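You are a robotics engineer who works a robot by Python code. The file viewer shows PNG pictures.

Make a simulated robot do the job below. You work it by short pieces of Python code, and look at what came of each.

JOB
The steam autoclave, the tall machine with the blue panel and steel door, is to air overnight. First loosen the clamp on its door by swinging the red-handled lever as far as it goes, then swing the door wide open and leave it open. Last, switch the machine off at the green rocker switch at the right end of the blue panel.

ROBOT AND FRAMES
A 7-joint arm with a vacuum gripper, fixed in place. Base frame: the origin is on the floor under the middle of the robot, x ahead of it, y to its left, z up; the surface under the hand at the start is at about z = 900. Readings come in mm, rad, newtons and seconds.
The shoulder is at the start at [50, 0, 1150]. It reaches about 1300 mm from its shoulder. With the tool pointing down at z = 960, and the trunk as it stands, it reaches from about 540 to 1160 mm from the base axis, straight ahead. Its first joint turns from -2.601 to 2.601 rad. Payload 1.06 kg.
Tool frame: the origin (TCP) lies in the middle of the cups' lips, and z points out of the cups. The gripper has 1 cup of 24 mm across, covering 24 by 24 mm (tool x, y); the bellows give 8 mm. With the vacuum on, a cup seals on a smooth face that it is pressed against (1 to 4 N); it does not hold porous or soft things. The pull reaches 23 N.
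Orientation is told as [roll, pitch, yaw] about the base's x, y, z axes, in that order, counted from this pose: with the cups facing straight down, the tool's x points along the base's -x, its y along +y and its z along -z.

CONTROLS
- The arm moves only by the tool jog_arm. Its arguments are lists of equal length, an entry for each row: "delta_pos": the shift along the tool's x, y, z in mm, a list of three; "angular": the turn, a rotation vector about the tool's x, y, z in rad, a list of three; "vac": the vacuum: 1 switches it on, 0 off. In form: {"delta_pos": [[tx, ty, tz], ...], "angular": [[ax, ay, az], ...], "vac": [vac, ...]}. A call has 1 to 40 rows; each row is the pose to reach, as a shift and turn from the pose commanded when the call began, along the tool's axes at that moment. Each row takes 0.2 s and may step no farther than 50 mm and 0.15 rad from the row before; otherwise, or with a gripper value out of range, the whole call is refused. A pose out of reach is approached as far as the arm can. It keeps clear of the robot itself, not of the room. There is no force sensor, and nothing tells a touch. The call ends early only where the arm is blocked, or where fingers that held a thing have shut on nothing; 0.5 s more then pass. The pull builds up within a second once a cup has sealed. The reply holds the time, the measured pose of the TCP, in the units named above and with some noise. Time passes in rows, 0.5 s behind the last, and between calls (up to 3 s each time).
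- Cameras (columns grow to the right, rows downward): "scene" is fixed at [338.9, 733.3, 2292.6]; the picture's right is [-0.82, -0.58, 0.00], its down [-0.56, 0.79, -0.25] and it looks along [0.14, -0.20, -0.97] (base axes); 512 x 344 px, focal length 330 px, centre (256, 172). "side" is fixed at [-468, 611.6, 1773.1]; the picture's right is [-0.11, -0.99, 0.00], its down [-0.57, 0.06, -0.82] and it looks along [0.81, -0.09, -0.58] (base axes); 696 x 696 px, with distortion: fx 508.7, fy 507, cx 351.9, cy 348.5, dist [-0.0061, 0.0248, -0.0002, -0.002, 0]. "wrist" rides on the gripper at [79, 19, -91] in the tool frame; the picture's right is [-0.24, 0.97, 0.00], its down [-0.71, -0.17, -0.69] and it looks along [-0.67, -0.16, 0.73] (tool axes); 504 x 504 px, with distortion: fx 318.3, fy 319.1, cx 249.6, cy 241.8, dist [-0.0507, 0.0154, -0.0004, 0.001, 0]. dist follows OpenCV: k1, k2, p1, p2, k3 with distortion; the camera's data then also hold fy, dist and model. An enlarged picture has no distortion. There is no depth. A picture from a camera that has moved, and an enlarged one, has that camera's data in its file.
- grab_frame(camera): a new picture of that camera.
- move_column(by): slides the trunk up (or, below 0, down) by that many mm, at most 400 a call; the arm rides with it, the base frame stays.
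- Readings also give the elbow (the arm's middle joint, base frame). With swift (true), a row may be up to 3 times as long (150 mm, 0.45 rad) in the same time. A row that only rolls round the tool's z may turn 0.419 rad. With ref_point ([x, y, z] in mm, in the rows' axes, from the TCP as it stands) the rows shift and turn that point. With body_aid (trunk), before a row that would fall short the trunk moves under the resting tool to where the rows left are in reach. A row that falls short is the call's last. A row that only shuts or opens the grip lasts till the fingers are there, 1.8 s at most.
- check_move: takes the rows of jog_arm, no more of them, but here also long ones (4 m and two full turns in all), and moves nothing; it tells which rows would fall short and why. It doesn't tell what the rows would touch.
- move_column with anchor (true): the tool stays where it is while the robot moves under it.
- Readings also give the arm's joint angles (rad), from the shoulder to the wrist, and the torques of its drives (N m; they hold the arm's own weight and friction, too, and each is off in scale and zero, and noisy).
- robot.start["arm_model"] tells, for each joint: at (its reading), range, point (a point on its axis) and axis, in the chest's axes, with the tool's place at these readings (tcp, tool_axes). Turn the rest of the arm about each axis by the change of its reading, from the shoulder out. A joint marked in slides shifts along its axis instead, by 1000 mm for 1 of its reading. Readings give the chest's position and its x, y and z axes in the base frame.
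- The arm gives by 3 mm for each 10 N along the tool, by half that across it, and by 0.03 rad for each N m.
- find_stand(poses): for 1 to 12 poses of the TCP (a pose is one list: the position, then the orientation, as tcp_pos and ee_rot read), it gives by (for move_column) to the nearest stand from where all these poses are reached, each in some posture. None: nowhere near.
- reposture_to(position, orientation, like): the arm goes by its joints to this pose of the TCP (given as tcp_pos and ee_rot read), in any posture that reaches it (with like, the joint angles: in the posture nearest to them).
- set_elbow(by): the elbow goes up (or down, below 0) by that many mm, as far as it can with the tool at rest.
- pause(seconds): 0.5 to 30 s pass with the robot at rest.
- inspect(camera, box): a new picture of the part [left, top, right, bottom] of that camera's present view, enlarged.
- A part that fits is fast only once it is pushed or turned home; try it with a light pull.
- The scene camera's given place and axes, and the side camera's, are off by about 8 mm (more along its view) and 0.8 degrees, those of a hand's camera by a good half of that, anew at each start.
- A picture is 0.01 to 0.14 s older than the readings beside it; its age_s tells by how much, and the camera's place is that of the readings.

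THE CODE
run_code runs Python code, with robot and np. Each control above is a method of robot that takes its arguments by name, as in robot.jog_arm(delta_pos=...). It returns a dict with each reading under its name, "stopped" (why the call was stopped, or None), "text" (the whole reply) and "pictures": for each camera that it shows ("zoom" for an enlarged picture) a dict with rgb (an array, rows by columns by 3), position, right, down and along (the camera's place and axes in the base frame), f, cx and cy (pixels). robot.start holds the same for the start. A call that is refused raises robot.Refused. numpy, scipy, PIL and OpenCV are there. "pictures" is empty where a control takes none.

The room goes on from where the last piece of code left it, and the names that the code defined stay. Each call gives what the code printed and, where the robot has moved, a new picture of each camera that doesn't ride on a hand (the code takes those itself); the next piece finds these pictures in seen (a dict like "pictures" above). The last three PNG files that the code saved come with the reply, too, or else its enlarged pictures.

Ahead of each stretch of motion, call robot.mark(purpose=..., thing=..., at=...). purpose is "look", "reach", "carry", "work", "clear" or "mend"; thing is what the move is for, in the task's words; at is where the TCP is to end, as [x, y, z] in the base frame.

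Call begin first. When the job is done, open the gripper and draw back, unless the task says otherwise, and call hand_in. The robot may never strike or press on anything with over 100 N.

Request:
begin()

```text
The code runs in /workdir/runs/start0.
t: 0.0
tcp_pos: [934.9, 71.0, 1130.8]
ee_rot: [0.002, -0.001, -0.001]
joint angles: [-0.08, 1.765, 0.18, 0.244, 0.0, -1.765, 0.08]
joint torques: [-0.36, 25.04, 6.47, 3.39, 0.16, 0.03, 0.1]
elbow: [835.9, 63.3, 1303.1]
trunk travel left (down, up): [-645.0, 65.0]
chest position: [1.0, 0.5, 1150.0]
chest axes: [[1.0, 0.0, 0.0], [0.0, 1.0, -0.0001], [0.0, 0.0001, 1.0]]
at 0 s; pictures: scene, side
```

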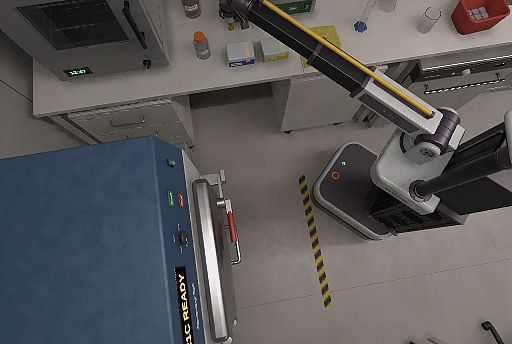

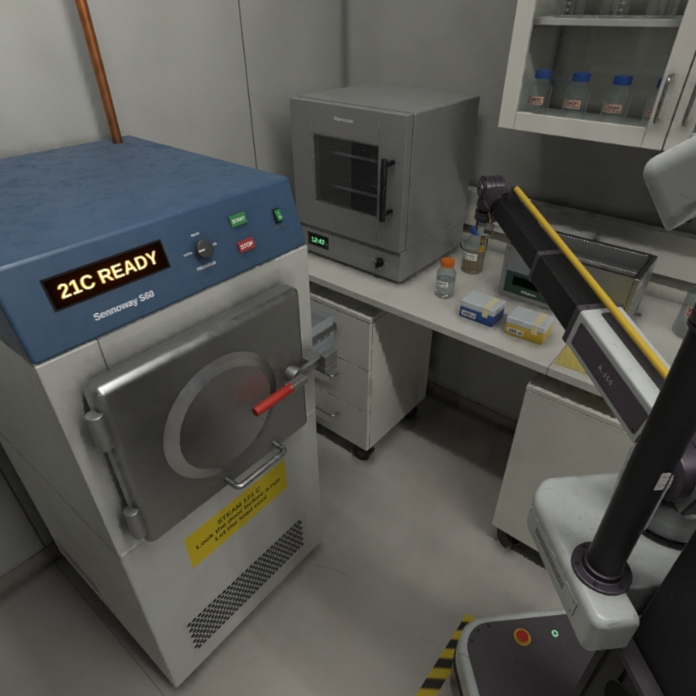

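```python
from PIL import Image
import json
s=robot.start
print(s.keys())
print(s['arm_model'])
for k,v in s['pictures'].items():
    print(k,{a:b for a,b in v.items() if a!='rgb'})
z1=robot.inspect(camera='side',box=[230,310,350,430])
z2=robot.inspect(camera='scene',box=[170,160,270,270])
z3=robot.inspect(camera='side',box=[60,270,350,560])
for i,z in enumerate([z1,z2,z3]):
    p=z['pictures']['zoom']
    print({a:b for a,b in p.items() if a!='rgb'},p['rgb'].shape)
    Image.fromarray(p['rgb']).save(f'z{i}.png')
```

```text
dict_keys(['stopped', 'text', 't', 'tcp_pos', 'ee_rot', 'joint angles', 'joint torques', 'elbow', 'trunk travel left (down, up)', 'chest position', 'chest axes', 'pictures', 'arm_model'])
{'at': [-0.07976, 1.764, 0.17925, 0.2447, 0.0, -1.764, 0.07976], 'range': [[-2.56563, 2.56563], [0.66323, 2.40855], [0.0, 0.31416], [0.0, 0.31416], [-2.86234, 2.86234], [-2.00713, 2.00713], [-3.00197, 3.00197]], 'point': [[50.0, -0.1, -129.9], [49.9, -0.1, 0.1], [577.4, 42.1, 103.6], [836.4, 62.8, 154.5], [836.4, 62.8, 154.5], [934.2, 70.6, 173.7], [934.2, 70.6, 108.7]], 'axis': [[0.0, 0.0001, -1.0], [0.0797, -0.9968, -0.0001], [0.9783, 0.0782, 0.1921], [0.9783, 0.0782, 0.1921], [0.9783, 0.0782, 0.1921], [0.0797, -0.9968, 0.0], [0.0, 0.0, -1.0]], 'slides': [False, False, True, True, False, False, False], 'tcp': [934.2, 70.7, -19.3], 'tool_axes': [[-1.0, -0.0001, 0.0], [-0.0001, 1.0, 0.0], [0.0, 0.0, -1.0]]}
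scene {'position': array([ 338.9,  733.3, 2292.6]), 'right': array([-0.8163, -0.5776,  0.    ]), 'down': array([-0.5593,  0.7904, -0.25  ]), 'along': array([ 0.1444, -0.204 , -0.9683]), 'f': 329.7, 'cx': 256.0, 'cy': 172.0, 'age_s': 0.071}
wrist {'position': array([ 855.9,   89.1, 1220.9]), 'right': array([ 2.35e-01,  9.72e-01, -8.00e-04]), 'down': array([ 0.7078, -0.1705,  0.6855]), 'along': array([ 0.6662, -0.1616, -0.728 ]), 'f': 318.3, 'cx': 249.6, 'cy': 241.8, 'fy': 319.1, 'dist': array([-0.0507,  0.0154, -0.0004,  0.001 ,  0.    ]), 'model': 'radial', 'age_s': 0.036}
side {'position': array([-468. ,  611.6, 1773.1]), 'right': array([-0.1076, -0.9942,  0.    ]), 'down': array([-0.5718,  0.0619, -0.818 ]), 'along': array([ 0.8133, -0.088 , -0.5752]), 'f': 508.7, 'cx': 351.9, 'cy': 348.5, 'fy': 507.0, 'dist': array([-0.0061,  0.0248, -0.0002, -0.002 ,  0.    ]), 'model': 'radial', 'age_s': 0.097}
{'position': array([-468. ,  611.6, 1773.1]), 'right': array([-0.1076, -0.9942,  0.    ]), 'down': array([-0.5718,  0.0619, -0.818 ]), 'along': array([ 0.8133, -0.088 , -0.5752]), 'f': 2941.2, 'cx': 705.2, 'cy': 223.1, 'age_s': 0.097} (696, 696, 3)
{'position': array([ 338.9,  733.3, 2292.6]), 'right': array([-0.8163, -0.5776,  0.    ]), 'down': array([-0.5593,  0.7904, -0.25  ]), 'along': array([ 0.1444, -0.204 , -0.9683]), 'f': 1031.2, 'cx': 368.6, 'cy': 37.5, 'age_s': 0.071} (344, 512, 3)
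{'position': array([-468. ,  611.6, 1773.1]), 'right': array([-0.1076, -0.9942,  0.    ]), 'down': array([-0.5718,  0.0619, -0.818 ]), 'along': array([ 0.8133, -0.088 , -0.5752]), 'f': 1216.1, 'cx': 697.3, 'cy': 188.3, 'age_s': 0.097} (696, 696, 3)
at 0 s; pictures: z0.png, z1.png, z2.png
```

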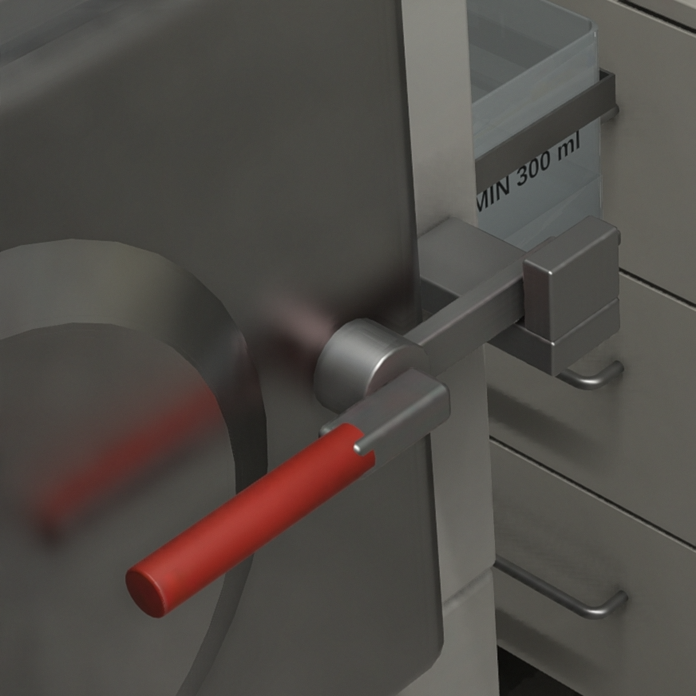

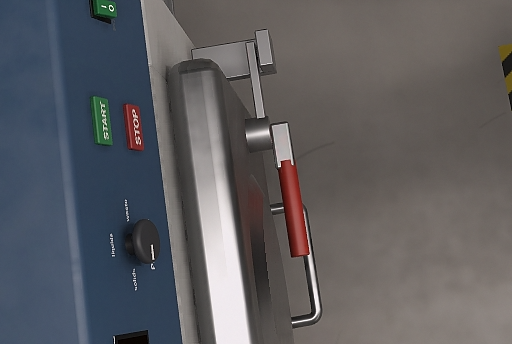

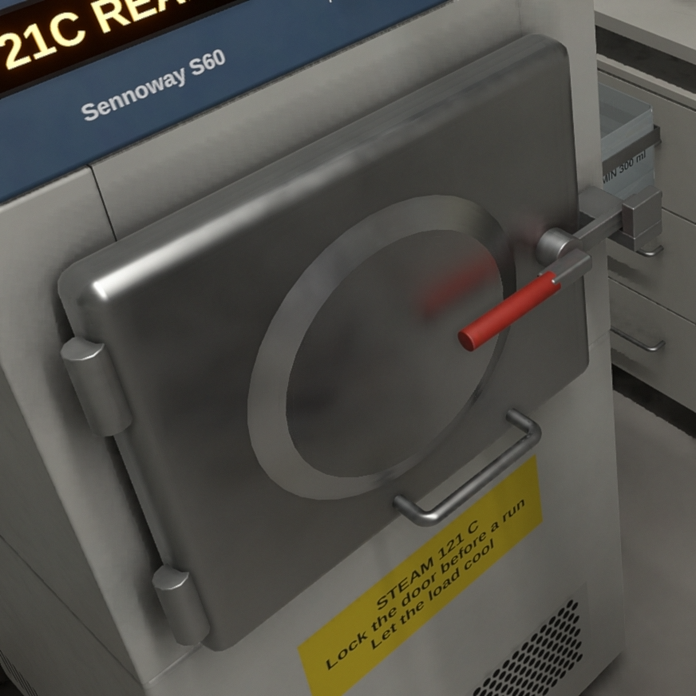

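```python
Z={}
def zoom(name,cam,box):
    z=robot.inspect(camera=cam,box=box)['pictures']['zoom']
    Z[name]=z
    im=Image.fromarray(z['rgb'])
    if cam=='scene': im=im.resize((im.width*2,im.height*2),Image.LANCZOS)
    im.save(name+'.png')
    return z
Z['sL']=z1['pictures']['zoom'];Z['sD']=z3['pictures']['zoom']
zoom('cL','scene',[170,162,276,233])
zoom('cH','scene',[170,220,276,291])
zoom('cB','scene',[170,273,276,344])
```

```text
at 0 s; pictures: cL.png, cH.png, cB.png
```

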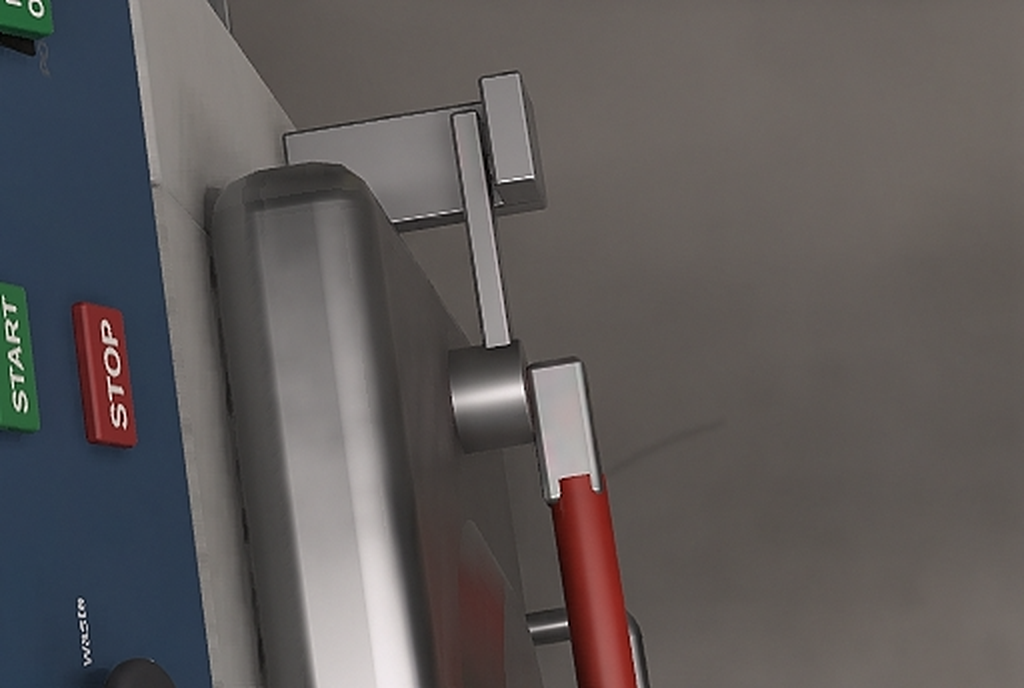

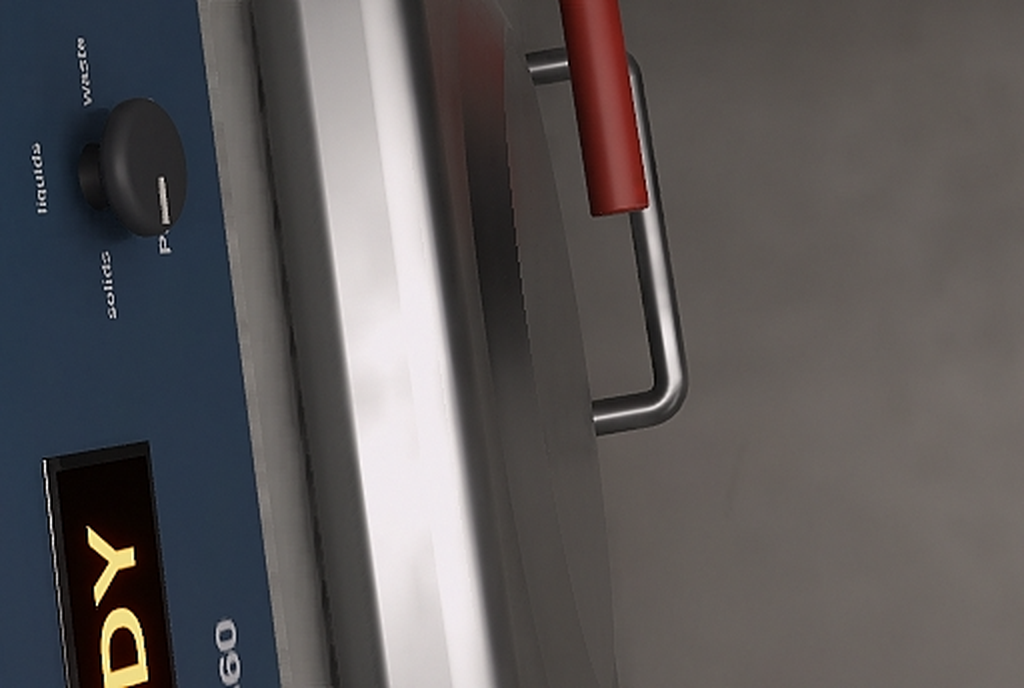

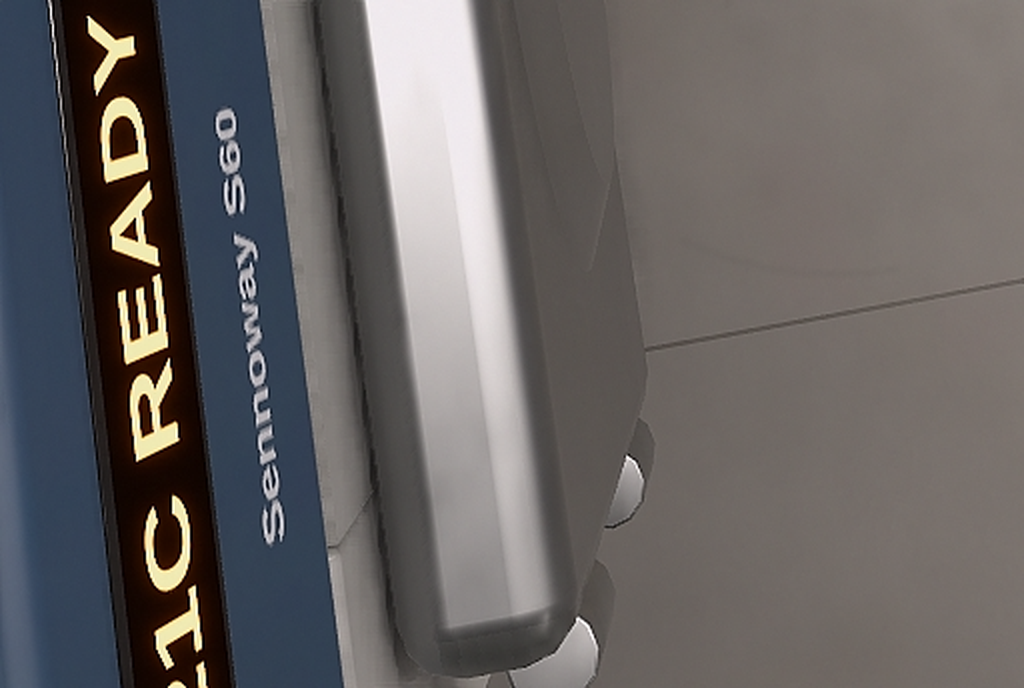

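```python
zoom('cS','scene',[130,130,236,215])
zoom('sS','side',[195,165,315,285])
w=robot.grab_frame(camera='wrist')['pictures']['wrist']
Image.fromarray(w['rgb']).save('w.png')
```

```text
at 0 s; pictures: cS.png, sS.png, w.png
```

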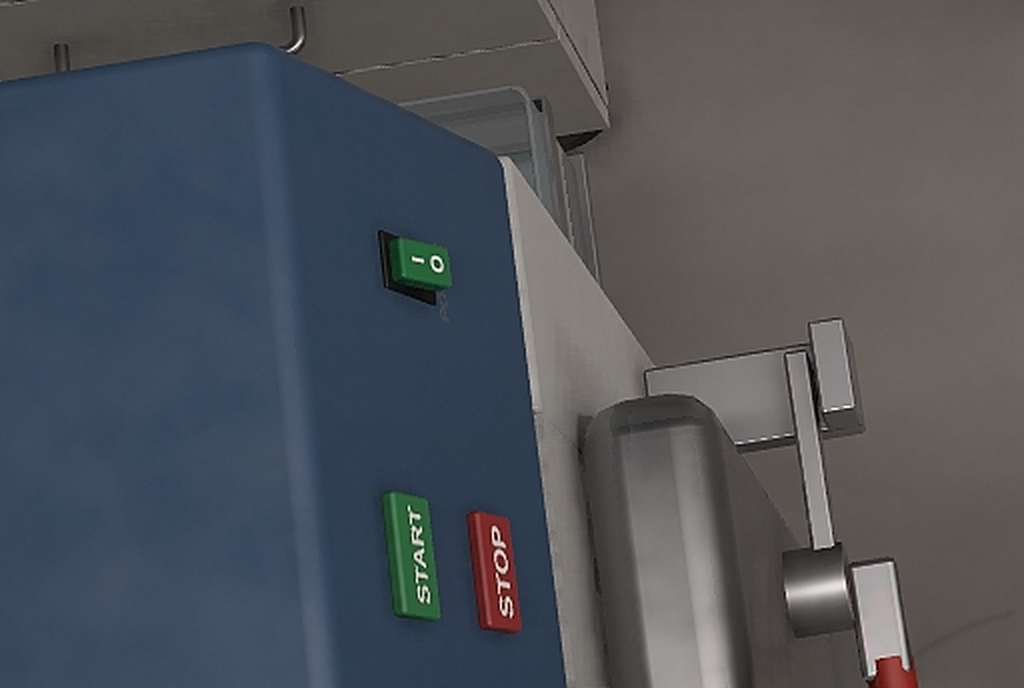

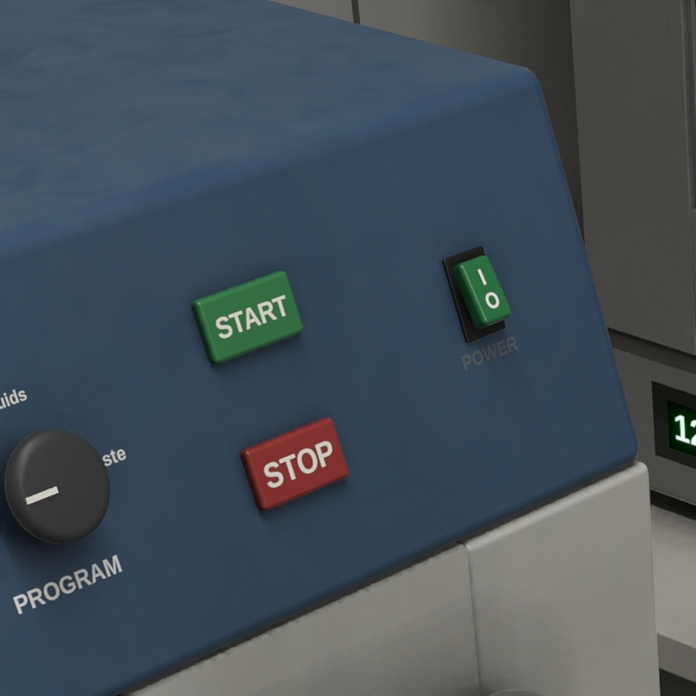

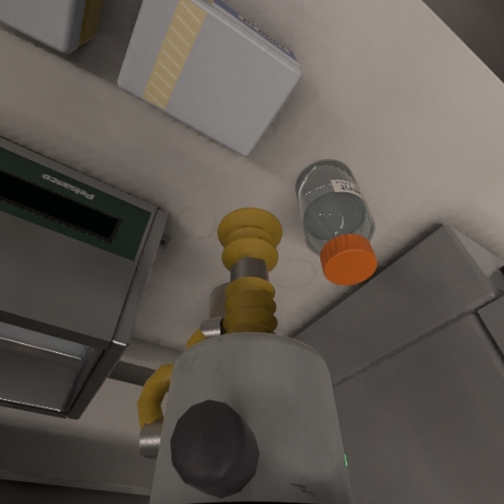

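```python
import cv2
np.set_printoptions(precision=3,suppress=True,linewidth=150)
def ray(p,u,v,sc=1):
    u=(u+0.5)/sc-0.5 if sc!=1 else u; v=(v+0.5)/sc-0.5 if sc!=1 else v
    if 'dist' in p:
        K=np.array([[p['f'],0,p['cx']],[0,p['fy'],p['cy']],[0,0,1]])
        x,y=cv2.undistortPoints(np.array([[[u,v]]],float),K,np.array(p['dist']))[0,0]
    else:
        x=(u-p['cx'])/p['f'];y=(v-p['cy'])/p['f']
    d=x*np.array(p['right'])+y*np.array(p['down'])+np.array(p['along'])
    return np.array(p['position'],float),d/np.linalg.norm(d)
def R_(n,u,v): return ray(Z[n],u,v,2 if n[0]=='c' else 1)
def tri(*rs):
    A=np.zeros((3,3));b=np.zeros(3)
    for o,d in rs:
        M=np.eye(3)-np.outer(d,d);A+=M;b+=M@o
    x=np.linalg.solve(A,b)
    return x,[round(float(np.linalg.norm(np.cross(x-o,d))),1) for o,d in rs]
def proj(p,X):
    X=np.atleast_2d(X)-p['position']
    c=np.stack([X@p['right'],X@p['down'],X@p['along']],1)
    if 'dist' in p:
        K=np.array([[p['f'],0,p['cx']],[0,p['fy'],p['cy']],[0,0,1]])
        return cv2.projectPoints(c,np.zeros(3),np.zeros(3),K,np.array(p['dist']))[0][:,0]
    return np.stack([p['f']*c[:,0]/c[:,2]+p['cx'],p['f']*c[:,1]/c[:,2]+p['cy']],1)
pairs={
'O':(('cS',437,264),('sS',492,300)),
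'I':(('cS',418,260),('sS',482,277)),
'start':(('cS',416,555),('sS',251,316)),
'stop':(('cS',500,572),('sS',298,464)),
'seam':(('cS',534,411),('sS',466,544)),
'corner':(('cS',505,157),('sS',642,463)),
'keepA':(('cL',521,72),('sL',617,229)),
'keepB':(('cL',535,177),('sL',551,273)),
'keepC':(('cL',496,182),('sL',526,258)),
'levend':(('cH',620,212),('sL',146,593)),
'levblk':(('cL',581,360),('sL',447,390)),
'levblk2':(('cL',599,488),('sL',358,449)),
'hinge_up':(('cB',555,655),('sD',82,349)),
'hinge_lo':(('cB',609,490),('sD',170,578)),
'hdlL':(('cH',595,418),('sD',399,502)),
'hdlR':(('cH',530,69),('sD',512,415)),
'hdlLc':(('cH',668,402),('sD',426,519)),
'seam2':(('cB',331,548),('sD',91,166)),
}
P={}
for k,(a,b) in pairs.items():
    P[k],e=tri(R_(*a),R_(*b));print(k,P[k],e)
zoom('sG','side',[430,160,550,280])
zoom('cG','scene',[190,0,296,71])
```

```text
O [ 699.756  653.174 1339.806] [1.6, 1.6]
I [ 703.232  656.645 1348.277] [1.5, 1.5]
start [ 629.983  742.237 1362.965] [1.2, 1.2]
stop [ 617.66   729.984 1307.661] [1.6, 1.6]
seam [ 663.654  670.84  1249.607] [1.6, 1.6]
corner [ 739.987  594.601 1249.053] [2.7, 2.7]
keepA [647.92  528.386 984.42 ] [3.8, 3.8]
keepB [615.63  561.484 984.962] [3.5, 3.5]
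keepC [627.64  572.456 985.523] [3.2, 3.2]
levend [442.836 738.489 962.872] [3.2, 3.2]
levblk [556.238 611.574 968.13 ] [3.7, 3.7]
levblk2 [517.895 650.818 969.441] [3.8, 3.8]
hinge_up [ 263.719  998.99  1142.039] [3.2, 3.2]
hinge_lo [264.615 999.825 867.26 ] [4.3, 4.3]
hdlL [411.428 823.314 775.346] [6.4, 6.4]
hdlR [532.128 711.03  767.379] [4.3, 4.3]
hdlLc [388.801 796.386 771.525] [4.4, 4.4]
seam2 [ 343.842  986.505 1254.727] [1.2, 1.2]
at 0 s; pictures: sG.png, cG.png
```

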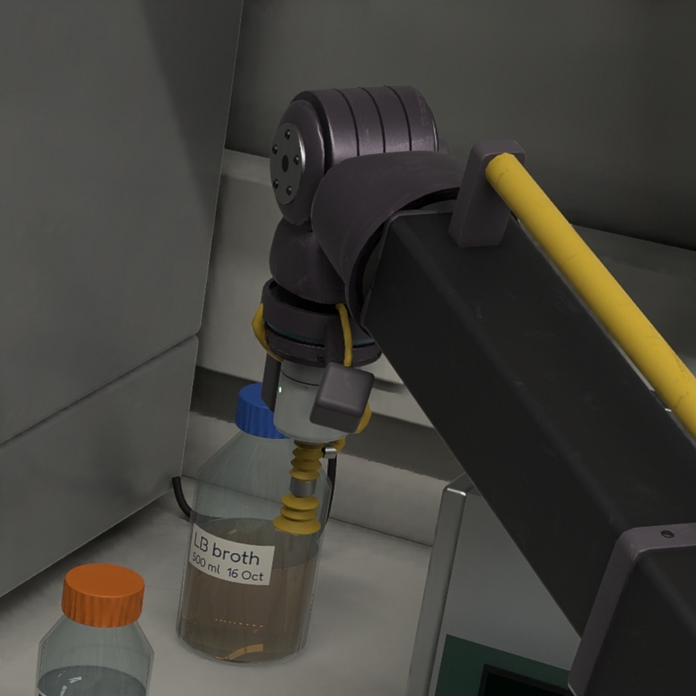

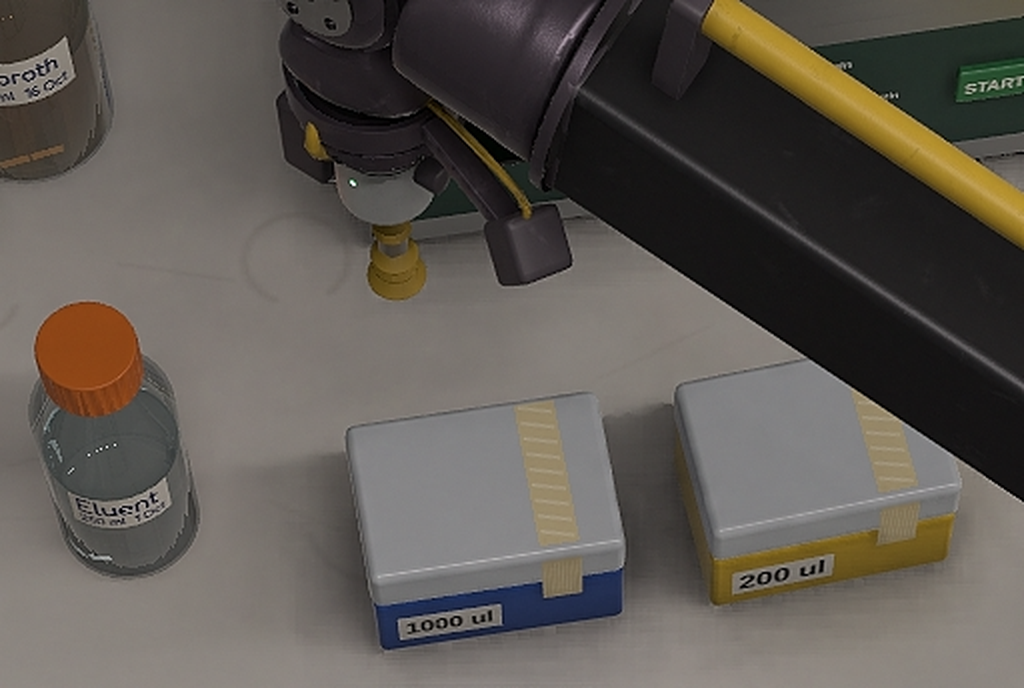

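```python
from scipy.spatial.transform import Rotation as Rot, Slerp
from scipy.optimize import least_squares
print('tcp tri',tri(R_('cG',397,272),R_('sG',296,525)))
am=s['arm_model']
AT=np.array(am['at']);PT=np.array(am['point']);AX=np.array(am['axis']);AX/=np.linalg.norm(AX,axis=1)[:,None]
RG=np.array(am['range']);T0=np.array(am['tool_axes']).T
def fk(q,chest=np.array([1,0.5,1150.])):
    R=np.eye(3);t=np.zeros(3)
    for i in range(7):
        d=q[i]-AT[i]
        if am['slides'][i]: t=t+R@AX[i]*1000*d
        else:
            Ri=Rot.from_rotvec(AX[i]*d).as_matrix();t=t+R@(PT[i]-Ri@PT[i]);R=R@Ri
    return R@np.array(am['tcp'])+t+chest,R@T0
def ik(p,R,q0,chest=np.array([1,0.5,1150.])):
    q0=np.array(q0,float)
    def f(q):
        a,b=fk(q,chest);return np.r_[(a-p)/200,Rot.from_matrix(b@R.T).as_rotvec(),1e-3*(q-q0)]
    return least_squares(f,q0).x
RD=np.diag([-1.,1,-1])
def e2R(e): return Rot.from_euler('xyz',e).as_matrix()@RD
def R2e(R): return Rot.from_matrix(R@RD).as_euler('xyz')
print(fk(s['joint angles']),e2R(s['ee_rot']))
u=P['corner']-P['seam2'];u[2]=0;u/=np.linalg.norm(u);n=np.array([u[1],-u[0],0]);ez=np.array([0,0,1.])
H=P['hinge_up']*[1,1,0]
print(u,n)
for k,v in P.items(): print(k,np.array([(v-H)@u,(v-H)@n,v[2]]).round(1))
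for px in [(490,325),(440,342),(335,176)]:
    o,d=ray(s['pictures']['scene'],*px);print(o+d*(60-o[2])/d[2])
zoom('sB','side',[400,560,580,696]);zoom('cR','scene',[280,130,440,320]);zoom('sHg','side',[50,370,230,550])
```

```text
tcp tri (array([ 956.862,   45.556, 1112.429]), [5.4, 5.4])
(array([ 935.058,   71.402, 1131.597]), array([[-1., -0.,  0.],
       [-0.,  1.,  0.],
       [-0.,  0., -1.]])) [[-1.     0.001  0.001]
 [ 0.001  1.     0.002]
 [-0.001  0.002 -1.   ]]
[ 0.711 -0.703  0.   ] [-0.703 -0.711  0.   ]
O [ 553.2  -60.8 1339.8]
I [ 553.2  -65.7 1348.3]
start [ 440.9  -75.1 1363. ]
stop [ 440.8  -57.7 1307.7]
seam [ 515.1  -48.  1249.6]
corner [ 623.   -47.5 1249.1]
keepA [604.1  64.3 984.4]
keepB [557.9  63.5 985. ]
keepC [558.7  47.3 985.5]
levend [310.5  59.2 962.9]
levblk [480.4  69.7 968.1]
levblk2 [425.6  68.8 969.4]
hinge_up [   0.    0. 1142.]
hinge_lo [  0.   -1.2 867.3]
hdlL [228.6  21.  775.3]
hdlR [393.3  15.9 767.4]
hdlLc [231.4  56.1 771.5]
seam2 [  65.7  -47.5 1254.7]
[-1091.084   224.415    60.   ]
[-881.068  491.56    60.   ]
[205.632 -31.662  60.   ]
at 0 s; pictures: sB.png, cR.png, sHg.png
```

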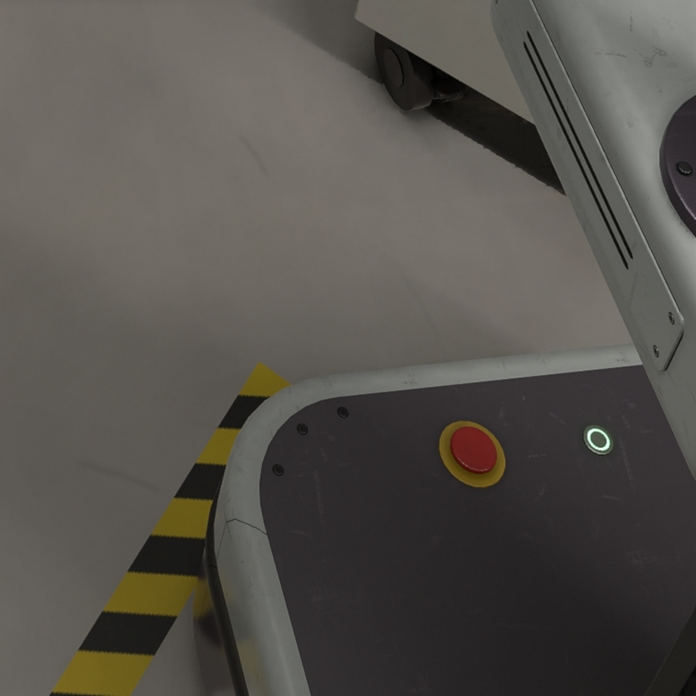

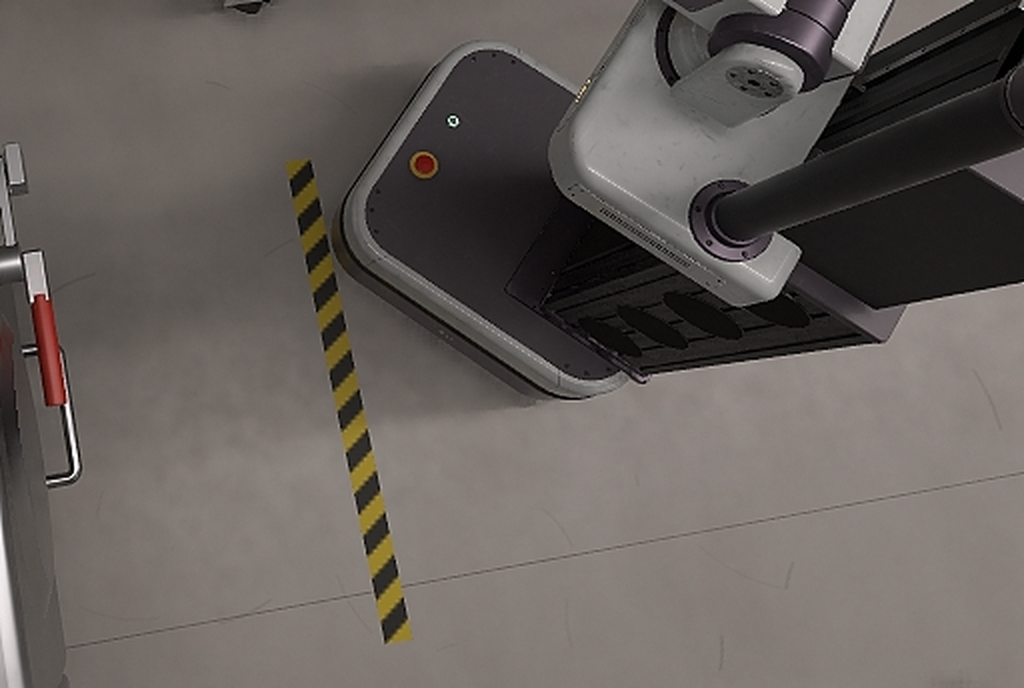

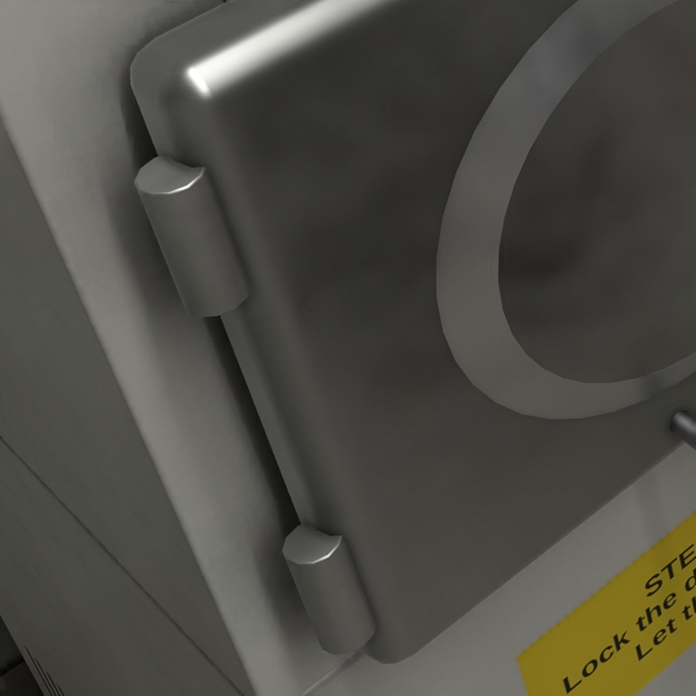

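```python
OBS=[];KNOWN={};FLOOR=set()
def cam_of(nm): return {'c':0,'s':1,'w':2}[nm[0]]
def add(k,*obs,sig=1.0):
    for o in obs: OBS.append((k,o,sig))
for k,(a,b) in pairs.items():
    add(k,a,b,sig=2.5 if k in('hinge_up','hinge_lo','hdlL','hdlR','hdlLc','corner','levend') else 0.8)
add('tcp0',('cG',397,272),('sG',296,523));KNOWN['tcp0']=np.array(s['tcp_pos'])
add('led',('cR',453,121),('sB',598,439));add('estop',('cR',424,164),('sB',474,447),sig=1.5)
add('tape',('cR',287,161),('sB',260,363),sig=2);FLOOR.add('tape')
def BA(verbose=True):
    global CAM,PP
    names=sorted({o[0] for o in OBS});idx={k:i for i,k in enumerate(names)}
    rays=[R_(*o[1]) for o in OBS]
    Bs=[np.array([Z[o[1][0]][a] for a in('right','down','along')]).T for o in OBS]
    X0=[KNOWN[k] if k in KNOWN else tri(*[r for r,o in zip(rays,OBS) if o[0]==k])[0] for k in names]
    sg=np.array([[5,5,8,.009,.009,.009]]*2+[[3,3,4,.005,.005,.005]])
    def f(x):
        C=x[:18].reshape(3,6)*sg;X=x[18:].reshape(-1,3);r=[x[:18]]
        for (k,o,sig),(p,d),B in zip(OBS,rays,Bs):
            c=C[cam_of(o[0])];p2=p+B@c[:3];d2=Rot.from_rotvec(B@c[3:]).apply(d)
            r.append(np.cross(X[idx[k]]-p2,d2)/sig)
        for k,v in KNOWN.items(): r.append((X[idx[k]]-v)/0.7)
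        for k in FLOOR: r.append([X[idx[k]][2]/2])
        r.append([(X[idx['seam']][2]-X[idx['seam2']][2])/1.0])
        return np.concatenate(r)
    sol=least_squares(f,np.r_[np.zeros(18),np.ravel(X0)])
    CAM=sol.x[:18].reshape(3,6)*sg;PP={k:sol.x[18:].reshape(-1,3)[i] for k,i in idx.items()}
    res=np.linalg.norm(sol.fun[18:18+3*len(OBS)].reshape(-1,3),axis=1)
    print('cost',sol.cost,'\n',sol.x[:18].reshape(3,6),[(OBS[i][0],OBS[i][1][0],res[i].round(1)) for i in np.argsort(-res)[:5]])
    global u,n,H
    u=PP['seam']-PP['seam2'];u[2]=0;u/=np.linalg.norm(u);n=np.array([u[1],-u[0],0]);H=(PP['hinge_up']+PP['hinge_lo'])/2*[1,1,0]
    print(u,H)
    if verbose:
        for k,v in PP.items(): print(k,v.round(1),L(v).round(1))
def L(v): return np.array([(v-H)@u,(v-H)@n,v[2]])
def W(a,b,c): return H+a*u+b*n+c*ez
def cor(nm):
    p=dict(Z[nm]);B=np.array([p[a] for a in('right','down','along')]).T;c=CAM[cam_of(nm)]
    p['position']=p['position']+B@c[:3];B2=Rot.from_rotvec(B@c[3:]).as_matrix()@B
    p['right'],p['down'],p['along']=B2.T
    return p
def RC(nm,a,b): return ray(cor(nm),a,b,2 if nm[0]=='c' else 1)
def PJ(nm,X):
    r=proj(cor(nm),X);return (r+.5)*2-.5 if nm[0]=='c' else r
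def hit(r,p0,nn): o,d=r;return o+d*((p0-o)@nn)/(d@nn)
BA()
```

```text
cost 3.961805268078838 
 [[-0.381  0.138  0.658 -1.228  0.083 -0.368]
 [-0.24   0.446 -0.091  0.622 -0.531 -0.451]
 [ 0.     0.     0.    -0.     0.     0.   ]] [('hdlL', 'sD', np.float64(0.8)), ('hdlL', 'cH', np.float64(0.8)), ('tape', 'sB', np.float64(0.7)), ('tape', 'cR', np.float64(0.6)), ('seam2', 'sD', np.float64(0.6))]
[ 0.71  -0.704  0.   ] [ 257.207 1004.398    0.   ]
I [ 691.7  665.8 1357.3] [ 546.9  -65.4 1357.3]
O [ 688.2  662.4 1348.9] [ 546.9  -60.6 1348.9]
corner [ 726.9  605.2 1260. ] [ 614.6  -47.2 1260. ]
estop [206.4  48.8 257.4] [636.7 714.4 257.4]
hdlL [401.5 830.6 791.6] [224.8  21.8 791.6]
hdlLc [379.2 803.9 788. ] [227.7  56.5 788. ]
hdlR [520.1 720.4 785.7] [386.6  16.7 785.7]
hinge_lo [ 256.9 1004.8  879.2] [ -0.5  -0.1 879.2]
hinge_up [ 257.5 1004.  1148.8] [   0.5    0.1 1148.8]
keepA [635.2 540.5 999.6] [595.   63.4 999.6]
keepB [603.6 572.8 999.6] [549.8  62.6 999.6]
keepC [ 615.4  583.7 1000.2] [ 550.5   46.6 1000.2]
led [205.9 -49.2 250.2] [705.3 784.4 250.2]
levblk [545.3 621.9 982.3] [473.9  68.8 982.3]
levblk2 [507.7 660.3 983. ] [420.1  68.  983. ]
levend [433.8 746.5 975.5] [306.9  58.8 975.5]
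seam [ 652.3  679.9 1259.9] [ 509.   -47.7 1259.9]
seam2 [ 337.7  991.8 1260.2] [  66.   -47.7 1260.2]
start [ 620.3  749.9 1370.8] [ 437.   -74.9 1370.8]
stop [ 607.9  737.9 1316.1] [ 436.7  -57.6 1316.1]
tape [412.3 115.4  -0.1] [736.  522.1  -0.1]
tcp0 [ 934.9   70.9 1130.9] [1138.4  185.8 1130.9]
at 0 s; pictures: none, as the robot has not moved
```

```python
for px in [(449,350),(463,453),(520,342),(533,442),(452,114),(478,112),(553,505),(608,500)]:
    print(px,L(hit(RC('cL',*px),975*ez,ez)).round(1))
for px in [(591,215),(648,208)]: print(px,L(hit(RC('cH',*px),975*ez,ez)).round(1))
print('door face pts')
for px in [(99,291),(567,55),(588,365),(222,650),(400,535),(248,400),(286,400),(440,195),(440,230),(330,500),(350,477),(517,260)]:
    print(px,L(hit(RC('sD',*px),W(0,18,0),n)).round(1))
for px in [(205,230),(310,163),(380,230)]: print(px,L(hit(RC('cL',*px),1180*ez,ez)).round(1))
def toolR(az,pitch,roll=0):
    # roll 0: tool x (camera) underneath
    a,p=np.radians([az,pitch]);z=np.array([np.cos(a)*np.cos(p),np.sin(a)*np.cos(p),np.sin(p)])
    y=np.array([-np.sin(a),np.cos(a),0]);x=np.cross(y,z)
    return np.stack([x,y,z],1)@Rot.from_rotvec([0,0,np.radians(roll)]).as_matrix()
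AZ=np.degrees(np.arctan2(-n[1],-n[0]));print(AZ)
for roll in(0,90,-90): print(roll,'cam dir',toolR(AZ,0,roll)[:,0]@np.array([u,n,ez]).T)
q=np.array(s['joint angles'])
R1=toolR(AZ,0,90);p0=np.array(s['tcp_pos']);p1=W(330,140,1015)
sl=Slerp([0,1],Rot.from_matrix([RD,R1]))
for t in np.linspace(0,1,21):
    q=ik(p0+(p1-p0)*t,sl(t).as_matrix(),q);print(t.round(2),q)
for a in range(-10,131,20):
    q=ik(W(463-135*np.cos(np.radians(a)),38,975-135*np.sin(np.radians(a))),R1,q);print(a,q)
```

```text
(449, 350) [488.7  15.  975. ]
(463, 453) [445.2  14.7 975. ]
(520, 342) [487.   44.7 975. ]
(533, 442) [444.8  43.8 975. ]
(452, 114) [588.5  30.6 975. ]
(478, 112) [587.5  41.6 975. ]
(553, 505) [417.7  48.1 975. ]
(608, 500) [415.9  70.7 975. ]
(591, 215) [307.5  46.9 975. ]
(648, 208) [306.3  70.  975. ]
door face pts
(99, 291) [  19.2   18.  1202.6]
(567, 55) [ 509.1   18.  1190.7]
(588, 365) [508.7  18.  773.7]
(222, 650) [ 13.4  18.  775.3]
(400, 535) [218.2  18.  742.7]
(248, 400) [ 102.8   18.  1028. ]
(286, 400) [ 135.6   18.  1002.8]
(440, 195) [ 332.2   18.  1117.3]
(440, 230) [ 326.3   18.  1079.9]
(330, 500) [152.4  18.  856.5]
(350, 477) [178.2  18.  866.4]
(517, 260) [416.9  18.  988.4]
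(205, 230) [ 508.6  -45.6 1180. ]
(310, 163) [ 526.4   -5.7 1180. ]
(380, 230) [ 498.1   15.5 1180. ]
45.249620830538554
0 cam dir [ 0.  0. -1.]
90 cam dir [-1.  0. -0.]
-90 cam dir [ 1. -0. -0.]
0.0 [-0.08   1.764  0.18   0.244 -0.    -1.764  0.08 ]
0.05 [-0.101  1.764  0.164  0.228  0.071 -1.725  0.144]
0.1 [-0.125  1.762  0.147  0.211  0.138 -1.677  0.207]
0.15 [-0.151  1.759  0.131  0.195  0.2   -1.623  0.267]
0.2 [-0.18   1.753  0.115  0.179  0.257 -1.56   0.325]
0.25 [-0.212  1.746  0.099  0.163  0.309 -1.49   0.382]
0.3 [-0.248  1.736  0.084  0.148  0.356 -1.411  0.436]
0.35 [-0.288  1.724  0.068  0.132  0.397 -1.325  0.488]
0.4 [-0.333  1.708  0.054  0.118  0.432 -1.23   0.54 ]
0.45 [-0.383  1.689  0.04   0.104  0.46  -1.126  0.591]
0.5 [-0.439  1.667  0.028  0.092  0.481 -1.013  0.643]
0.55 [-0.5    1.64   0.017  0.081  0.495 -0.891  0.697]
0.6 [-0.568  1.611  0.008  0.072  0.497 -0.761  0.756]
0.65 [-0.64   1.578  0.     0.064  0.484 -0.623  0.827]
0.7 [-0.718  1.542 -0.005  0.059  0.444 -0.48   0.92 ]
0.75 [-0.799  1.505 -0.007  0.057  0.345 -0.336  1.07 ]
0.8 [-0.883  1.468 -0.006  0.058  0.067 -0.201  1.395]
0.85 [-0.966  1.432 -0.003  0.061 -0.808 -0.127  2.313]
0.9 [-1.049  1.397  0.003  0.067 -1.67  -0.201  3.217]
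0.95 [-1.128  1.366  0.011  0.075 -1.947 -0.332  3.532]
1.0 [-1.203  1.339  0.023  0.087 -2.053 -0.47   3.672]
-10 [-1.142  1.347  0.071  0.135 -2.113 -0.414  3.724]
10 [-1.142  1.282  0.077  0.141 -2.231 -0.451  3.853]
30 [-1.119  1.22   0.081  0.145 -2.359 -0.476  3.989]
50 [-1.075  1.168  0.083  0.147 -2.499 -0.489  4.128]
70 [-1.015  1.132  0.083  0.147 -2.648 -0.49   4.269]
90 [-0.944  1.116  0.081  0.145 -2.802 -0.478  4.408]
110 [-0.871  1.123  0.077  0.141 -2.955 -0.454  4.545]
130 [-0.807  1.153  0.071  0.135 -3.1   -0.418  4.675]
at 0 s; pictures: none, as the robot has not moved
```

```python
Z['s0']=s['pictures']['side']
print('mast base',tri(RC('cR',730,218),RC('s0',601,567)))
print('mast up',hit(RC('cR',1010,110),1600*ez,ez))
cur={'p':np.array(s['tcp_pos'],float),'R':RD.copy()}
def rows(poses):
    dp=[(cur['R'].T@(p-cur['p'])).tolist() for p,R in poses]
    an=[Rot.from_matrix(cur['R'].T@R).as_rotvec().tolist() for p,R in poses]
    return dp,an
def chk(poses):
    dp,an=rows(poses)
    try: r=robot.check_move(delta_pos=dp,angular=an,vac=[0]*len(dp))
    except TypeError: r=robot.check_move(delta_pos=dp,angular=an)
    print(r['text']);return r
HUB=W(466,58.5,975)
def lever(a,back=0,r=135):
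    Rr=Rot.from_rotvec(n*np.radians(a)).as_matrix()
    R0=toolR(AZ,-60);p=-u*r-R0[:,2]*(11.5+back)
    return HUB+Rr@p,Rr@R0
def door(th,a,b,c):
    Rr=Rot.from_rotvec(-ez*np.radians(th)).as_matrix();return H+Rr@(a*u+b*n)+c*ez
print(L(lever(90)[0]))
ps=[lever(0,50)]+[lever(a) for a in(0,30,60,90)]+[(door(t,470,15,1150),toolR(AZ-t,0,-90)) for t in(0,20,40)]+[(door(40,580,0,1150),toolR(80,-60,0))]+[(door(t,480,-46,1150),toolR(140,-40,0)) for t in(40,50,60,70,80,90,100,110,120)]
q=np.array(s['joint angles'])
for p,R in ps:
    q=ik(p,R,q);print(p.round(),q)
r=chk(ps)
zoom('sM','side',[396,300,696,600])
```

```text
mast base (array([ -44.077,  166.269, 1018.837]), [1.1, 1.1])
mast up [  27.201  270.231 1600.   ]
[456.041  64.25  840.   ]
[ 429.  708. 1028.] [-1.118  1.634  0.084  0.148 -0.178 -1.14   0.362]
[447. 726. 985.] [-1.107  1.573  0.095  0.159 -0.178 -1.078  0.362]
[456. 717. 916.] [-1.196  1.454  0.11   0.174 -0.697 -1.188  0.444]
[489. 684. 863.] [-1.214  1.311  0.124  0.188 -1.166 -1.315  0.451]
[536. 638. 840.] [-1.161  1.178  0.133  0.197 -1.629 -1.43   0.397]
[ 580.  663. 1150.] [-0.928  1.571  0.056  0.12  -1.571 -0.138  0.   ]
[ 444.  573. 1150.] [-1.151  1.571 -0.004  0.06  -1.571 -0.711  0.   ]
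[ 285.  535. 1150.] [-1.489  1.571 -0.013  0.051 -1.571 -1.398  0.   ]
[ 310.  427. 1150.] [-0.939  1.957 -0.05   0.014  0.224 -1.481 -0.423]
[ 347.  531. 1150.] [-0.816  1.775  0.033  0.097  0.889 -1.745 -1.448]
[ 263.  522. 1150.] [-0.919  1.798  0.004  0.068  0.879 -1.681 -1.367]
[ 179.  529. 1150.] [-1.062  1.816 -0.016  0.048  0.852 -1.587 -1.263]
[  98.  549. 1150.] [-1.231  1.823 -0.023  0.041  0.805 -1.471 -1.147]
[  21.  584. 1150.] [-1.401  1.816 -0.017  0.047  0.745 -1.35  -1.032]
[ -48.  631. 1150.] [-1.544  1.798  0.003  0.067  0.685 -1.246 -0.936]
[-108.  690. 1150.] [-1.648  1.776  0.033  0.097  0.638 -1.166 -0.865]
[-157.  758. 1150.] [-1.713  1.754  0.068  0.132  0.607 -1.111 -0.821]
[-194.  834. 1150.] [-1.747  1.734  0.108  0.172  0.593 -1.076 -0.803]
would fall short: row 5, 9, 10, 11, 12, 13, 14 (row 5: the arm would meet the robot's body; short by 4.0 mm and 0.035 rad; no clear posture reaches the last pose from here; it does with the tool turned by [-0.209, -0.07, 0.14] rad about the base axes; with body_aid the robot looks for a place from which the rows are in reach)
at 0 s; pictures: scene, side, sM.png
```

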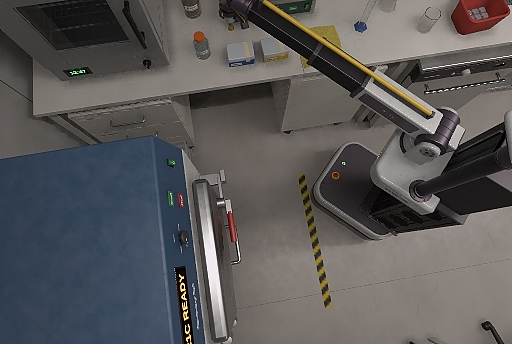

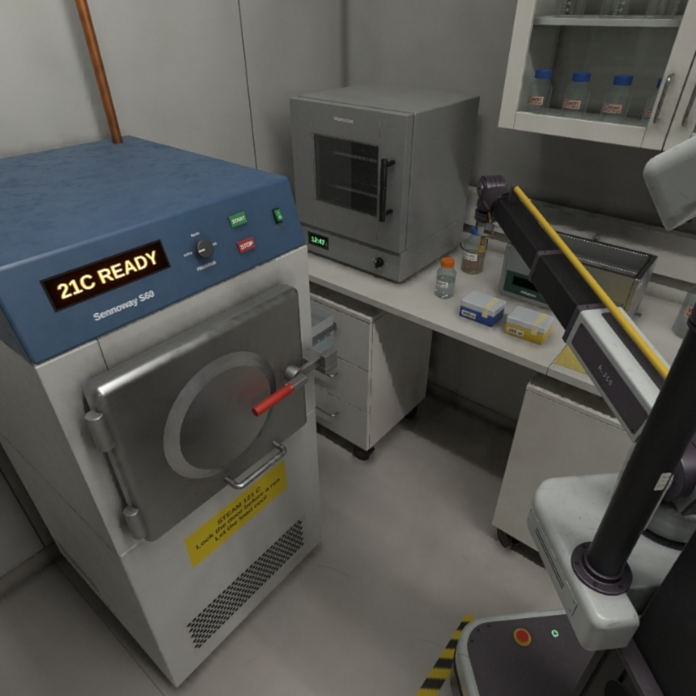

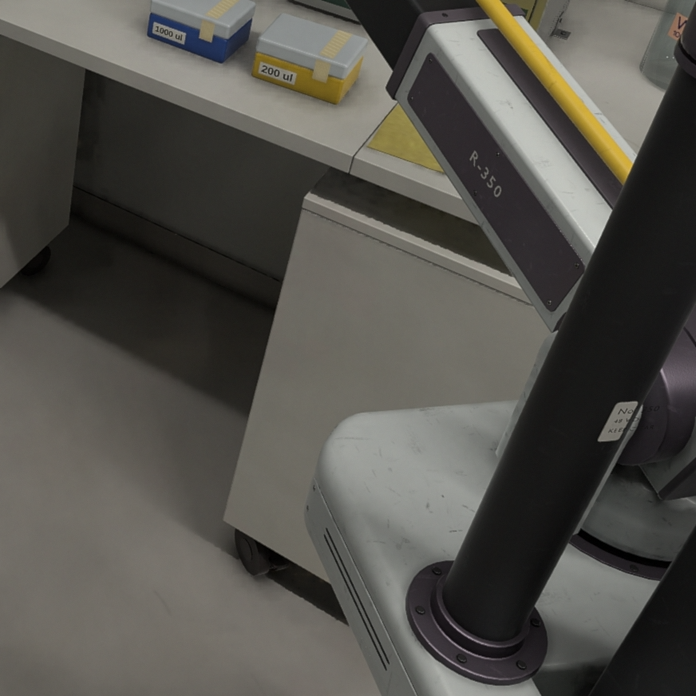

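```python
def okq(q):
    q0=np.array(s['joint angles']);ps=[fk(q0+(np.array(q)-q0)*t) for t in(.25,.5,.75,1)]
    dp,an=rows(ps);r=robot.check_move(delta_pos=dp,angular=an,vac=[0]*4);return r['text'][:110]
for q2 in(1.4,1.6,1.8,2.0):
    for q1 in(-1.4,-1.5,-1.6,-1.7):
        print(q1,q2,okq([q1,q2,.1,.16,0,-1.2,0]))
for q6 in(-1.8,-1.9,-2.0):
  for q7 in(0,-1.5):
    print(q6,q7,okq([-1,1.7,.1,.16,0,q6,q7]))
for e in(0.002,0.015,0.03): print(e,okq([-1,1.7,e,e,0,-1.2,0]))
```

```text
-1.4 1.4 every row is in reach
-1.5 1.4 every row is in reach
-1.6 1.4 every row is in reach
-1.7 1.4 every row is in reach
-1.4 1.6 every row is in reach
-1.5 1.6 every row is in reach
-1.6 1.6 every row is in reach
-1.7 1.6 every row is in reach
-1.4 1.8 every row is in reach
-1.5 1.8 every row is in reach
-1.6 1.8 every row is in reach
-1.7 1.8 every row is in reach
-1.4 2.0 every row is in reach
-1.5 2.0 every row is in reach
-1.6 2.0 every row is in reach
-1.7 2.0 every row is in reach
-1.8 0 every row is in reach
-1.8 -1.5 every row is in reach
-1.9 0 every row is in reach
-1.9 -1.5 every row is in reach
-2.0 0 would fall short: row 4 (row 4: the arm would meet the robot's body; short by 154.0 mm and 0.227 rad; the last
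-2.0 -1.5 every row is in reach
0.002 would fall short: row 4 (row 4: joint 3, 4 at its end (1 is at the shoulder); short by 8.0 mm and 0.017 rad; t
0.015 every row is in reach
0.03 every row is in reach
at 0 s; pictures: scene, side
```

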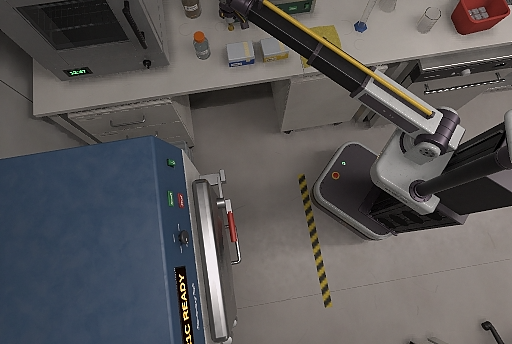

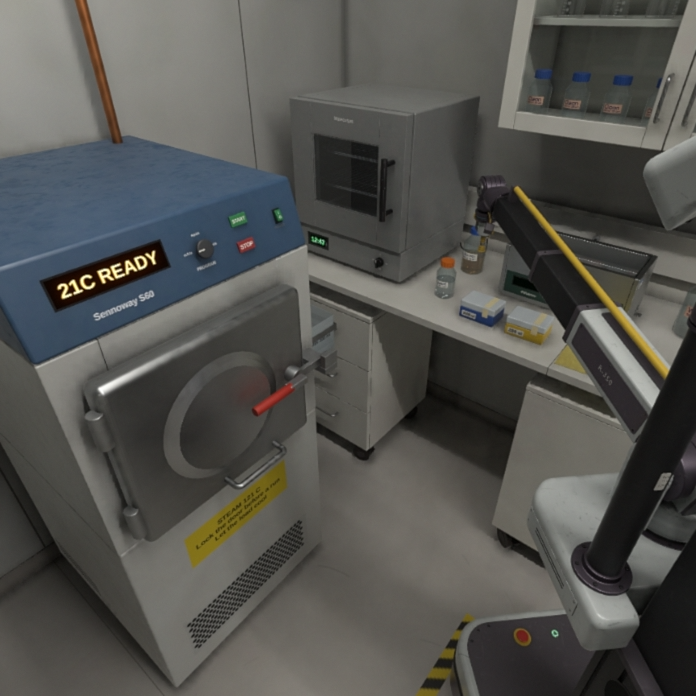

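```python
cur={'p':np.array([934.4,70.8,1130.7]),'R':RD.copy()}
LOG=[]
def show(r):
    LOG.append((cur['p'].copy(),cur['R'].copy(),r))
    e=np.array(r['tcp_pos'])-cur['p']
    print('t',r['t'],'stop',r['stopped'],'tcp',r['tcp_pos'],'L',L(np.array(r['tcp_pos'])).round(1),'err(tool)',(cur['R'].T@e).round(1),'rot err',Rot.from_matrix(cur['R'].T@e2R(r['ee_rot'])).as_rotvec())
    print('  q',r['joint angles'],'tau',r['joint torques'],'chest',r['chest position'])
def go(poses,vac=0):
    dp,an=rows(poses)
    r=robot.jog_arm(delta_pos=dp,angular=an,vac=vac if isinstance(vac,list) else [vac]*len(dp))
    cur['p'],cur['R']=poses[-1][0].copy(),poses[-1][1].copy();show(r)
    if r['stopped']: print(r['text'])
    return r
def timing(fn,step=44,ang=0.12,ramp=0.25,nmin=2):
    ts=np.linspace(0,1,400);ps=[fn(t) for t in ts]
    c=np.r_[0,np.cumsum([max(np.linalg.norm(a[0]-b[0])/step,Rot.from_matrix(a[1].T@b[1]).magnitude()/ang,1e-9) for a,b in zip(ps,ps[1:])])]
    N=max(nmin,int(np.ceil(c[-1]/(1-ramp))))
    x=(np.arange(N)+.5)/N;v=np.minimum(1,np.minimum(x,1-x)/ramp);S=np.cumsum(v)/v.sum()
    return [fn(min(1,float(np.interp(a*c[-1],c,ts)))) for a in S]
def line(p,R):
    p0=cur['p'].copy();sl=Slerp([0,1],Rot.from_matrix([cur['R'],R]))
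    return lambda t:(p0+(p-p0)*t,sl(t).as_matrix())
pa,Ra=lever(0,50)
path=timing(line(pa+150*ez,Ra),step=47);print(len(path));chk(path)
robot.mark(purpose='reach',thing='red-handled lever',at=pa.tolist())
r=go(path)
if not r['stopped']:
    r=robot.move_column(by=-150);cur['p']=cur['p']-150*ez;show(r)
def wrist(nm):
    g=robot.grab_frame(camera='wrist');Z[nm]=g['pictures']['wrist']
    Image.fromarray(Z[nm]['rgb']).resize((1008,1008),Image.LANCZOS).save(nm+'.png');return g
g1=wrist('w1');zoom('s1','side',[215,320,335,440]);zoom('c1','scene',[185,195,291,266]);print(g1['text'])
```

```text
24
every row is in reach
t 5.2 stop None tcp [429.4, 708.7, 1177.5] L [ 330.5   88.8 1177.5] err(tool) [-0.   0.5  0.9] rot err [ 0.001 -0.002 -0.001]
  q [-1.119, 1.838, 0.101, 0.155, -0.168, -1.339, 0.325] tau [-0.3, 20.88, 9.46, 5.87, -0.01, 0.2, 0.04] chest [0.9, 0.6, 1150.0]
t 7.7 stop None tcp [430.6, 709.2, 1028.0] L [ 331.    87.6 1028. ] err(tool) [-1.3  0.   1.1] rot err [ 0.001 -0.002 -0.001]
  q [-1.117, 1.836, 0.101, 0.155, -0.168, -1.337, 0.325] tau [0.73, 19.96, 7.84, 4.94, 0.06, 0.48, 0.22] chest [-0.5, 0.4, 1002.3]
taken
at 8 s; pictures: scene, side, w1.png, s1.png, c1.png
```

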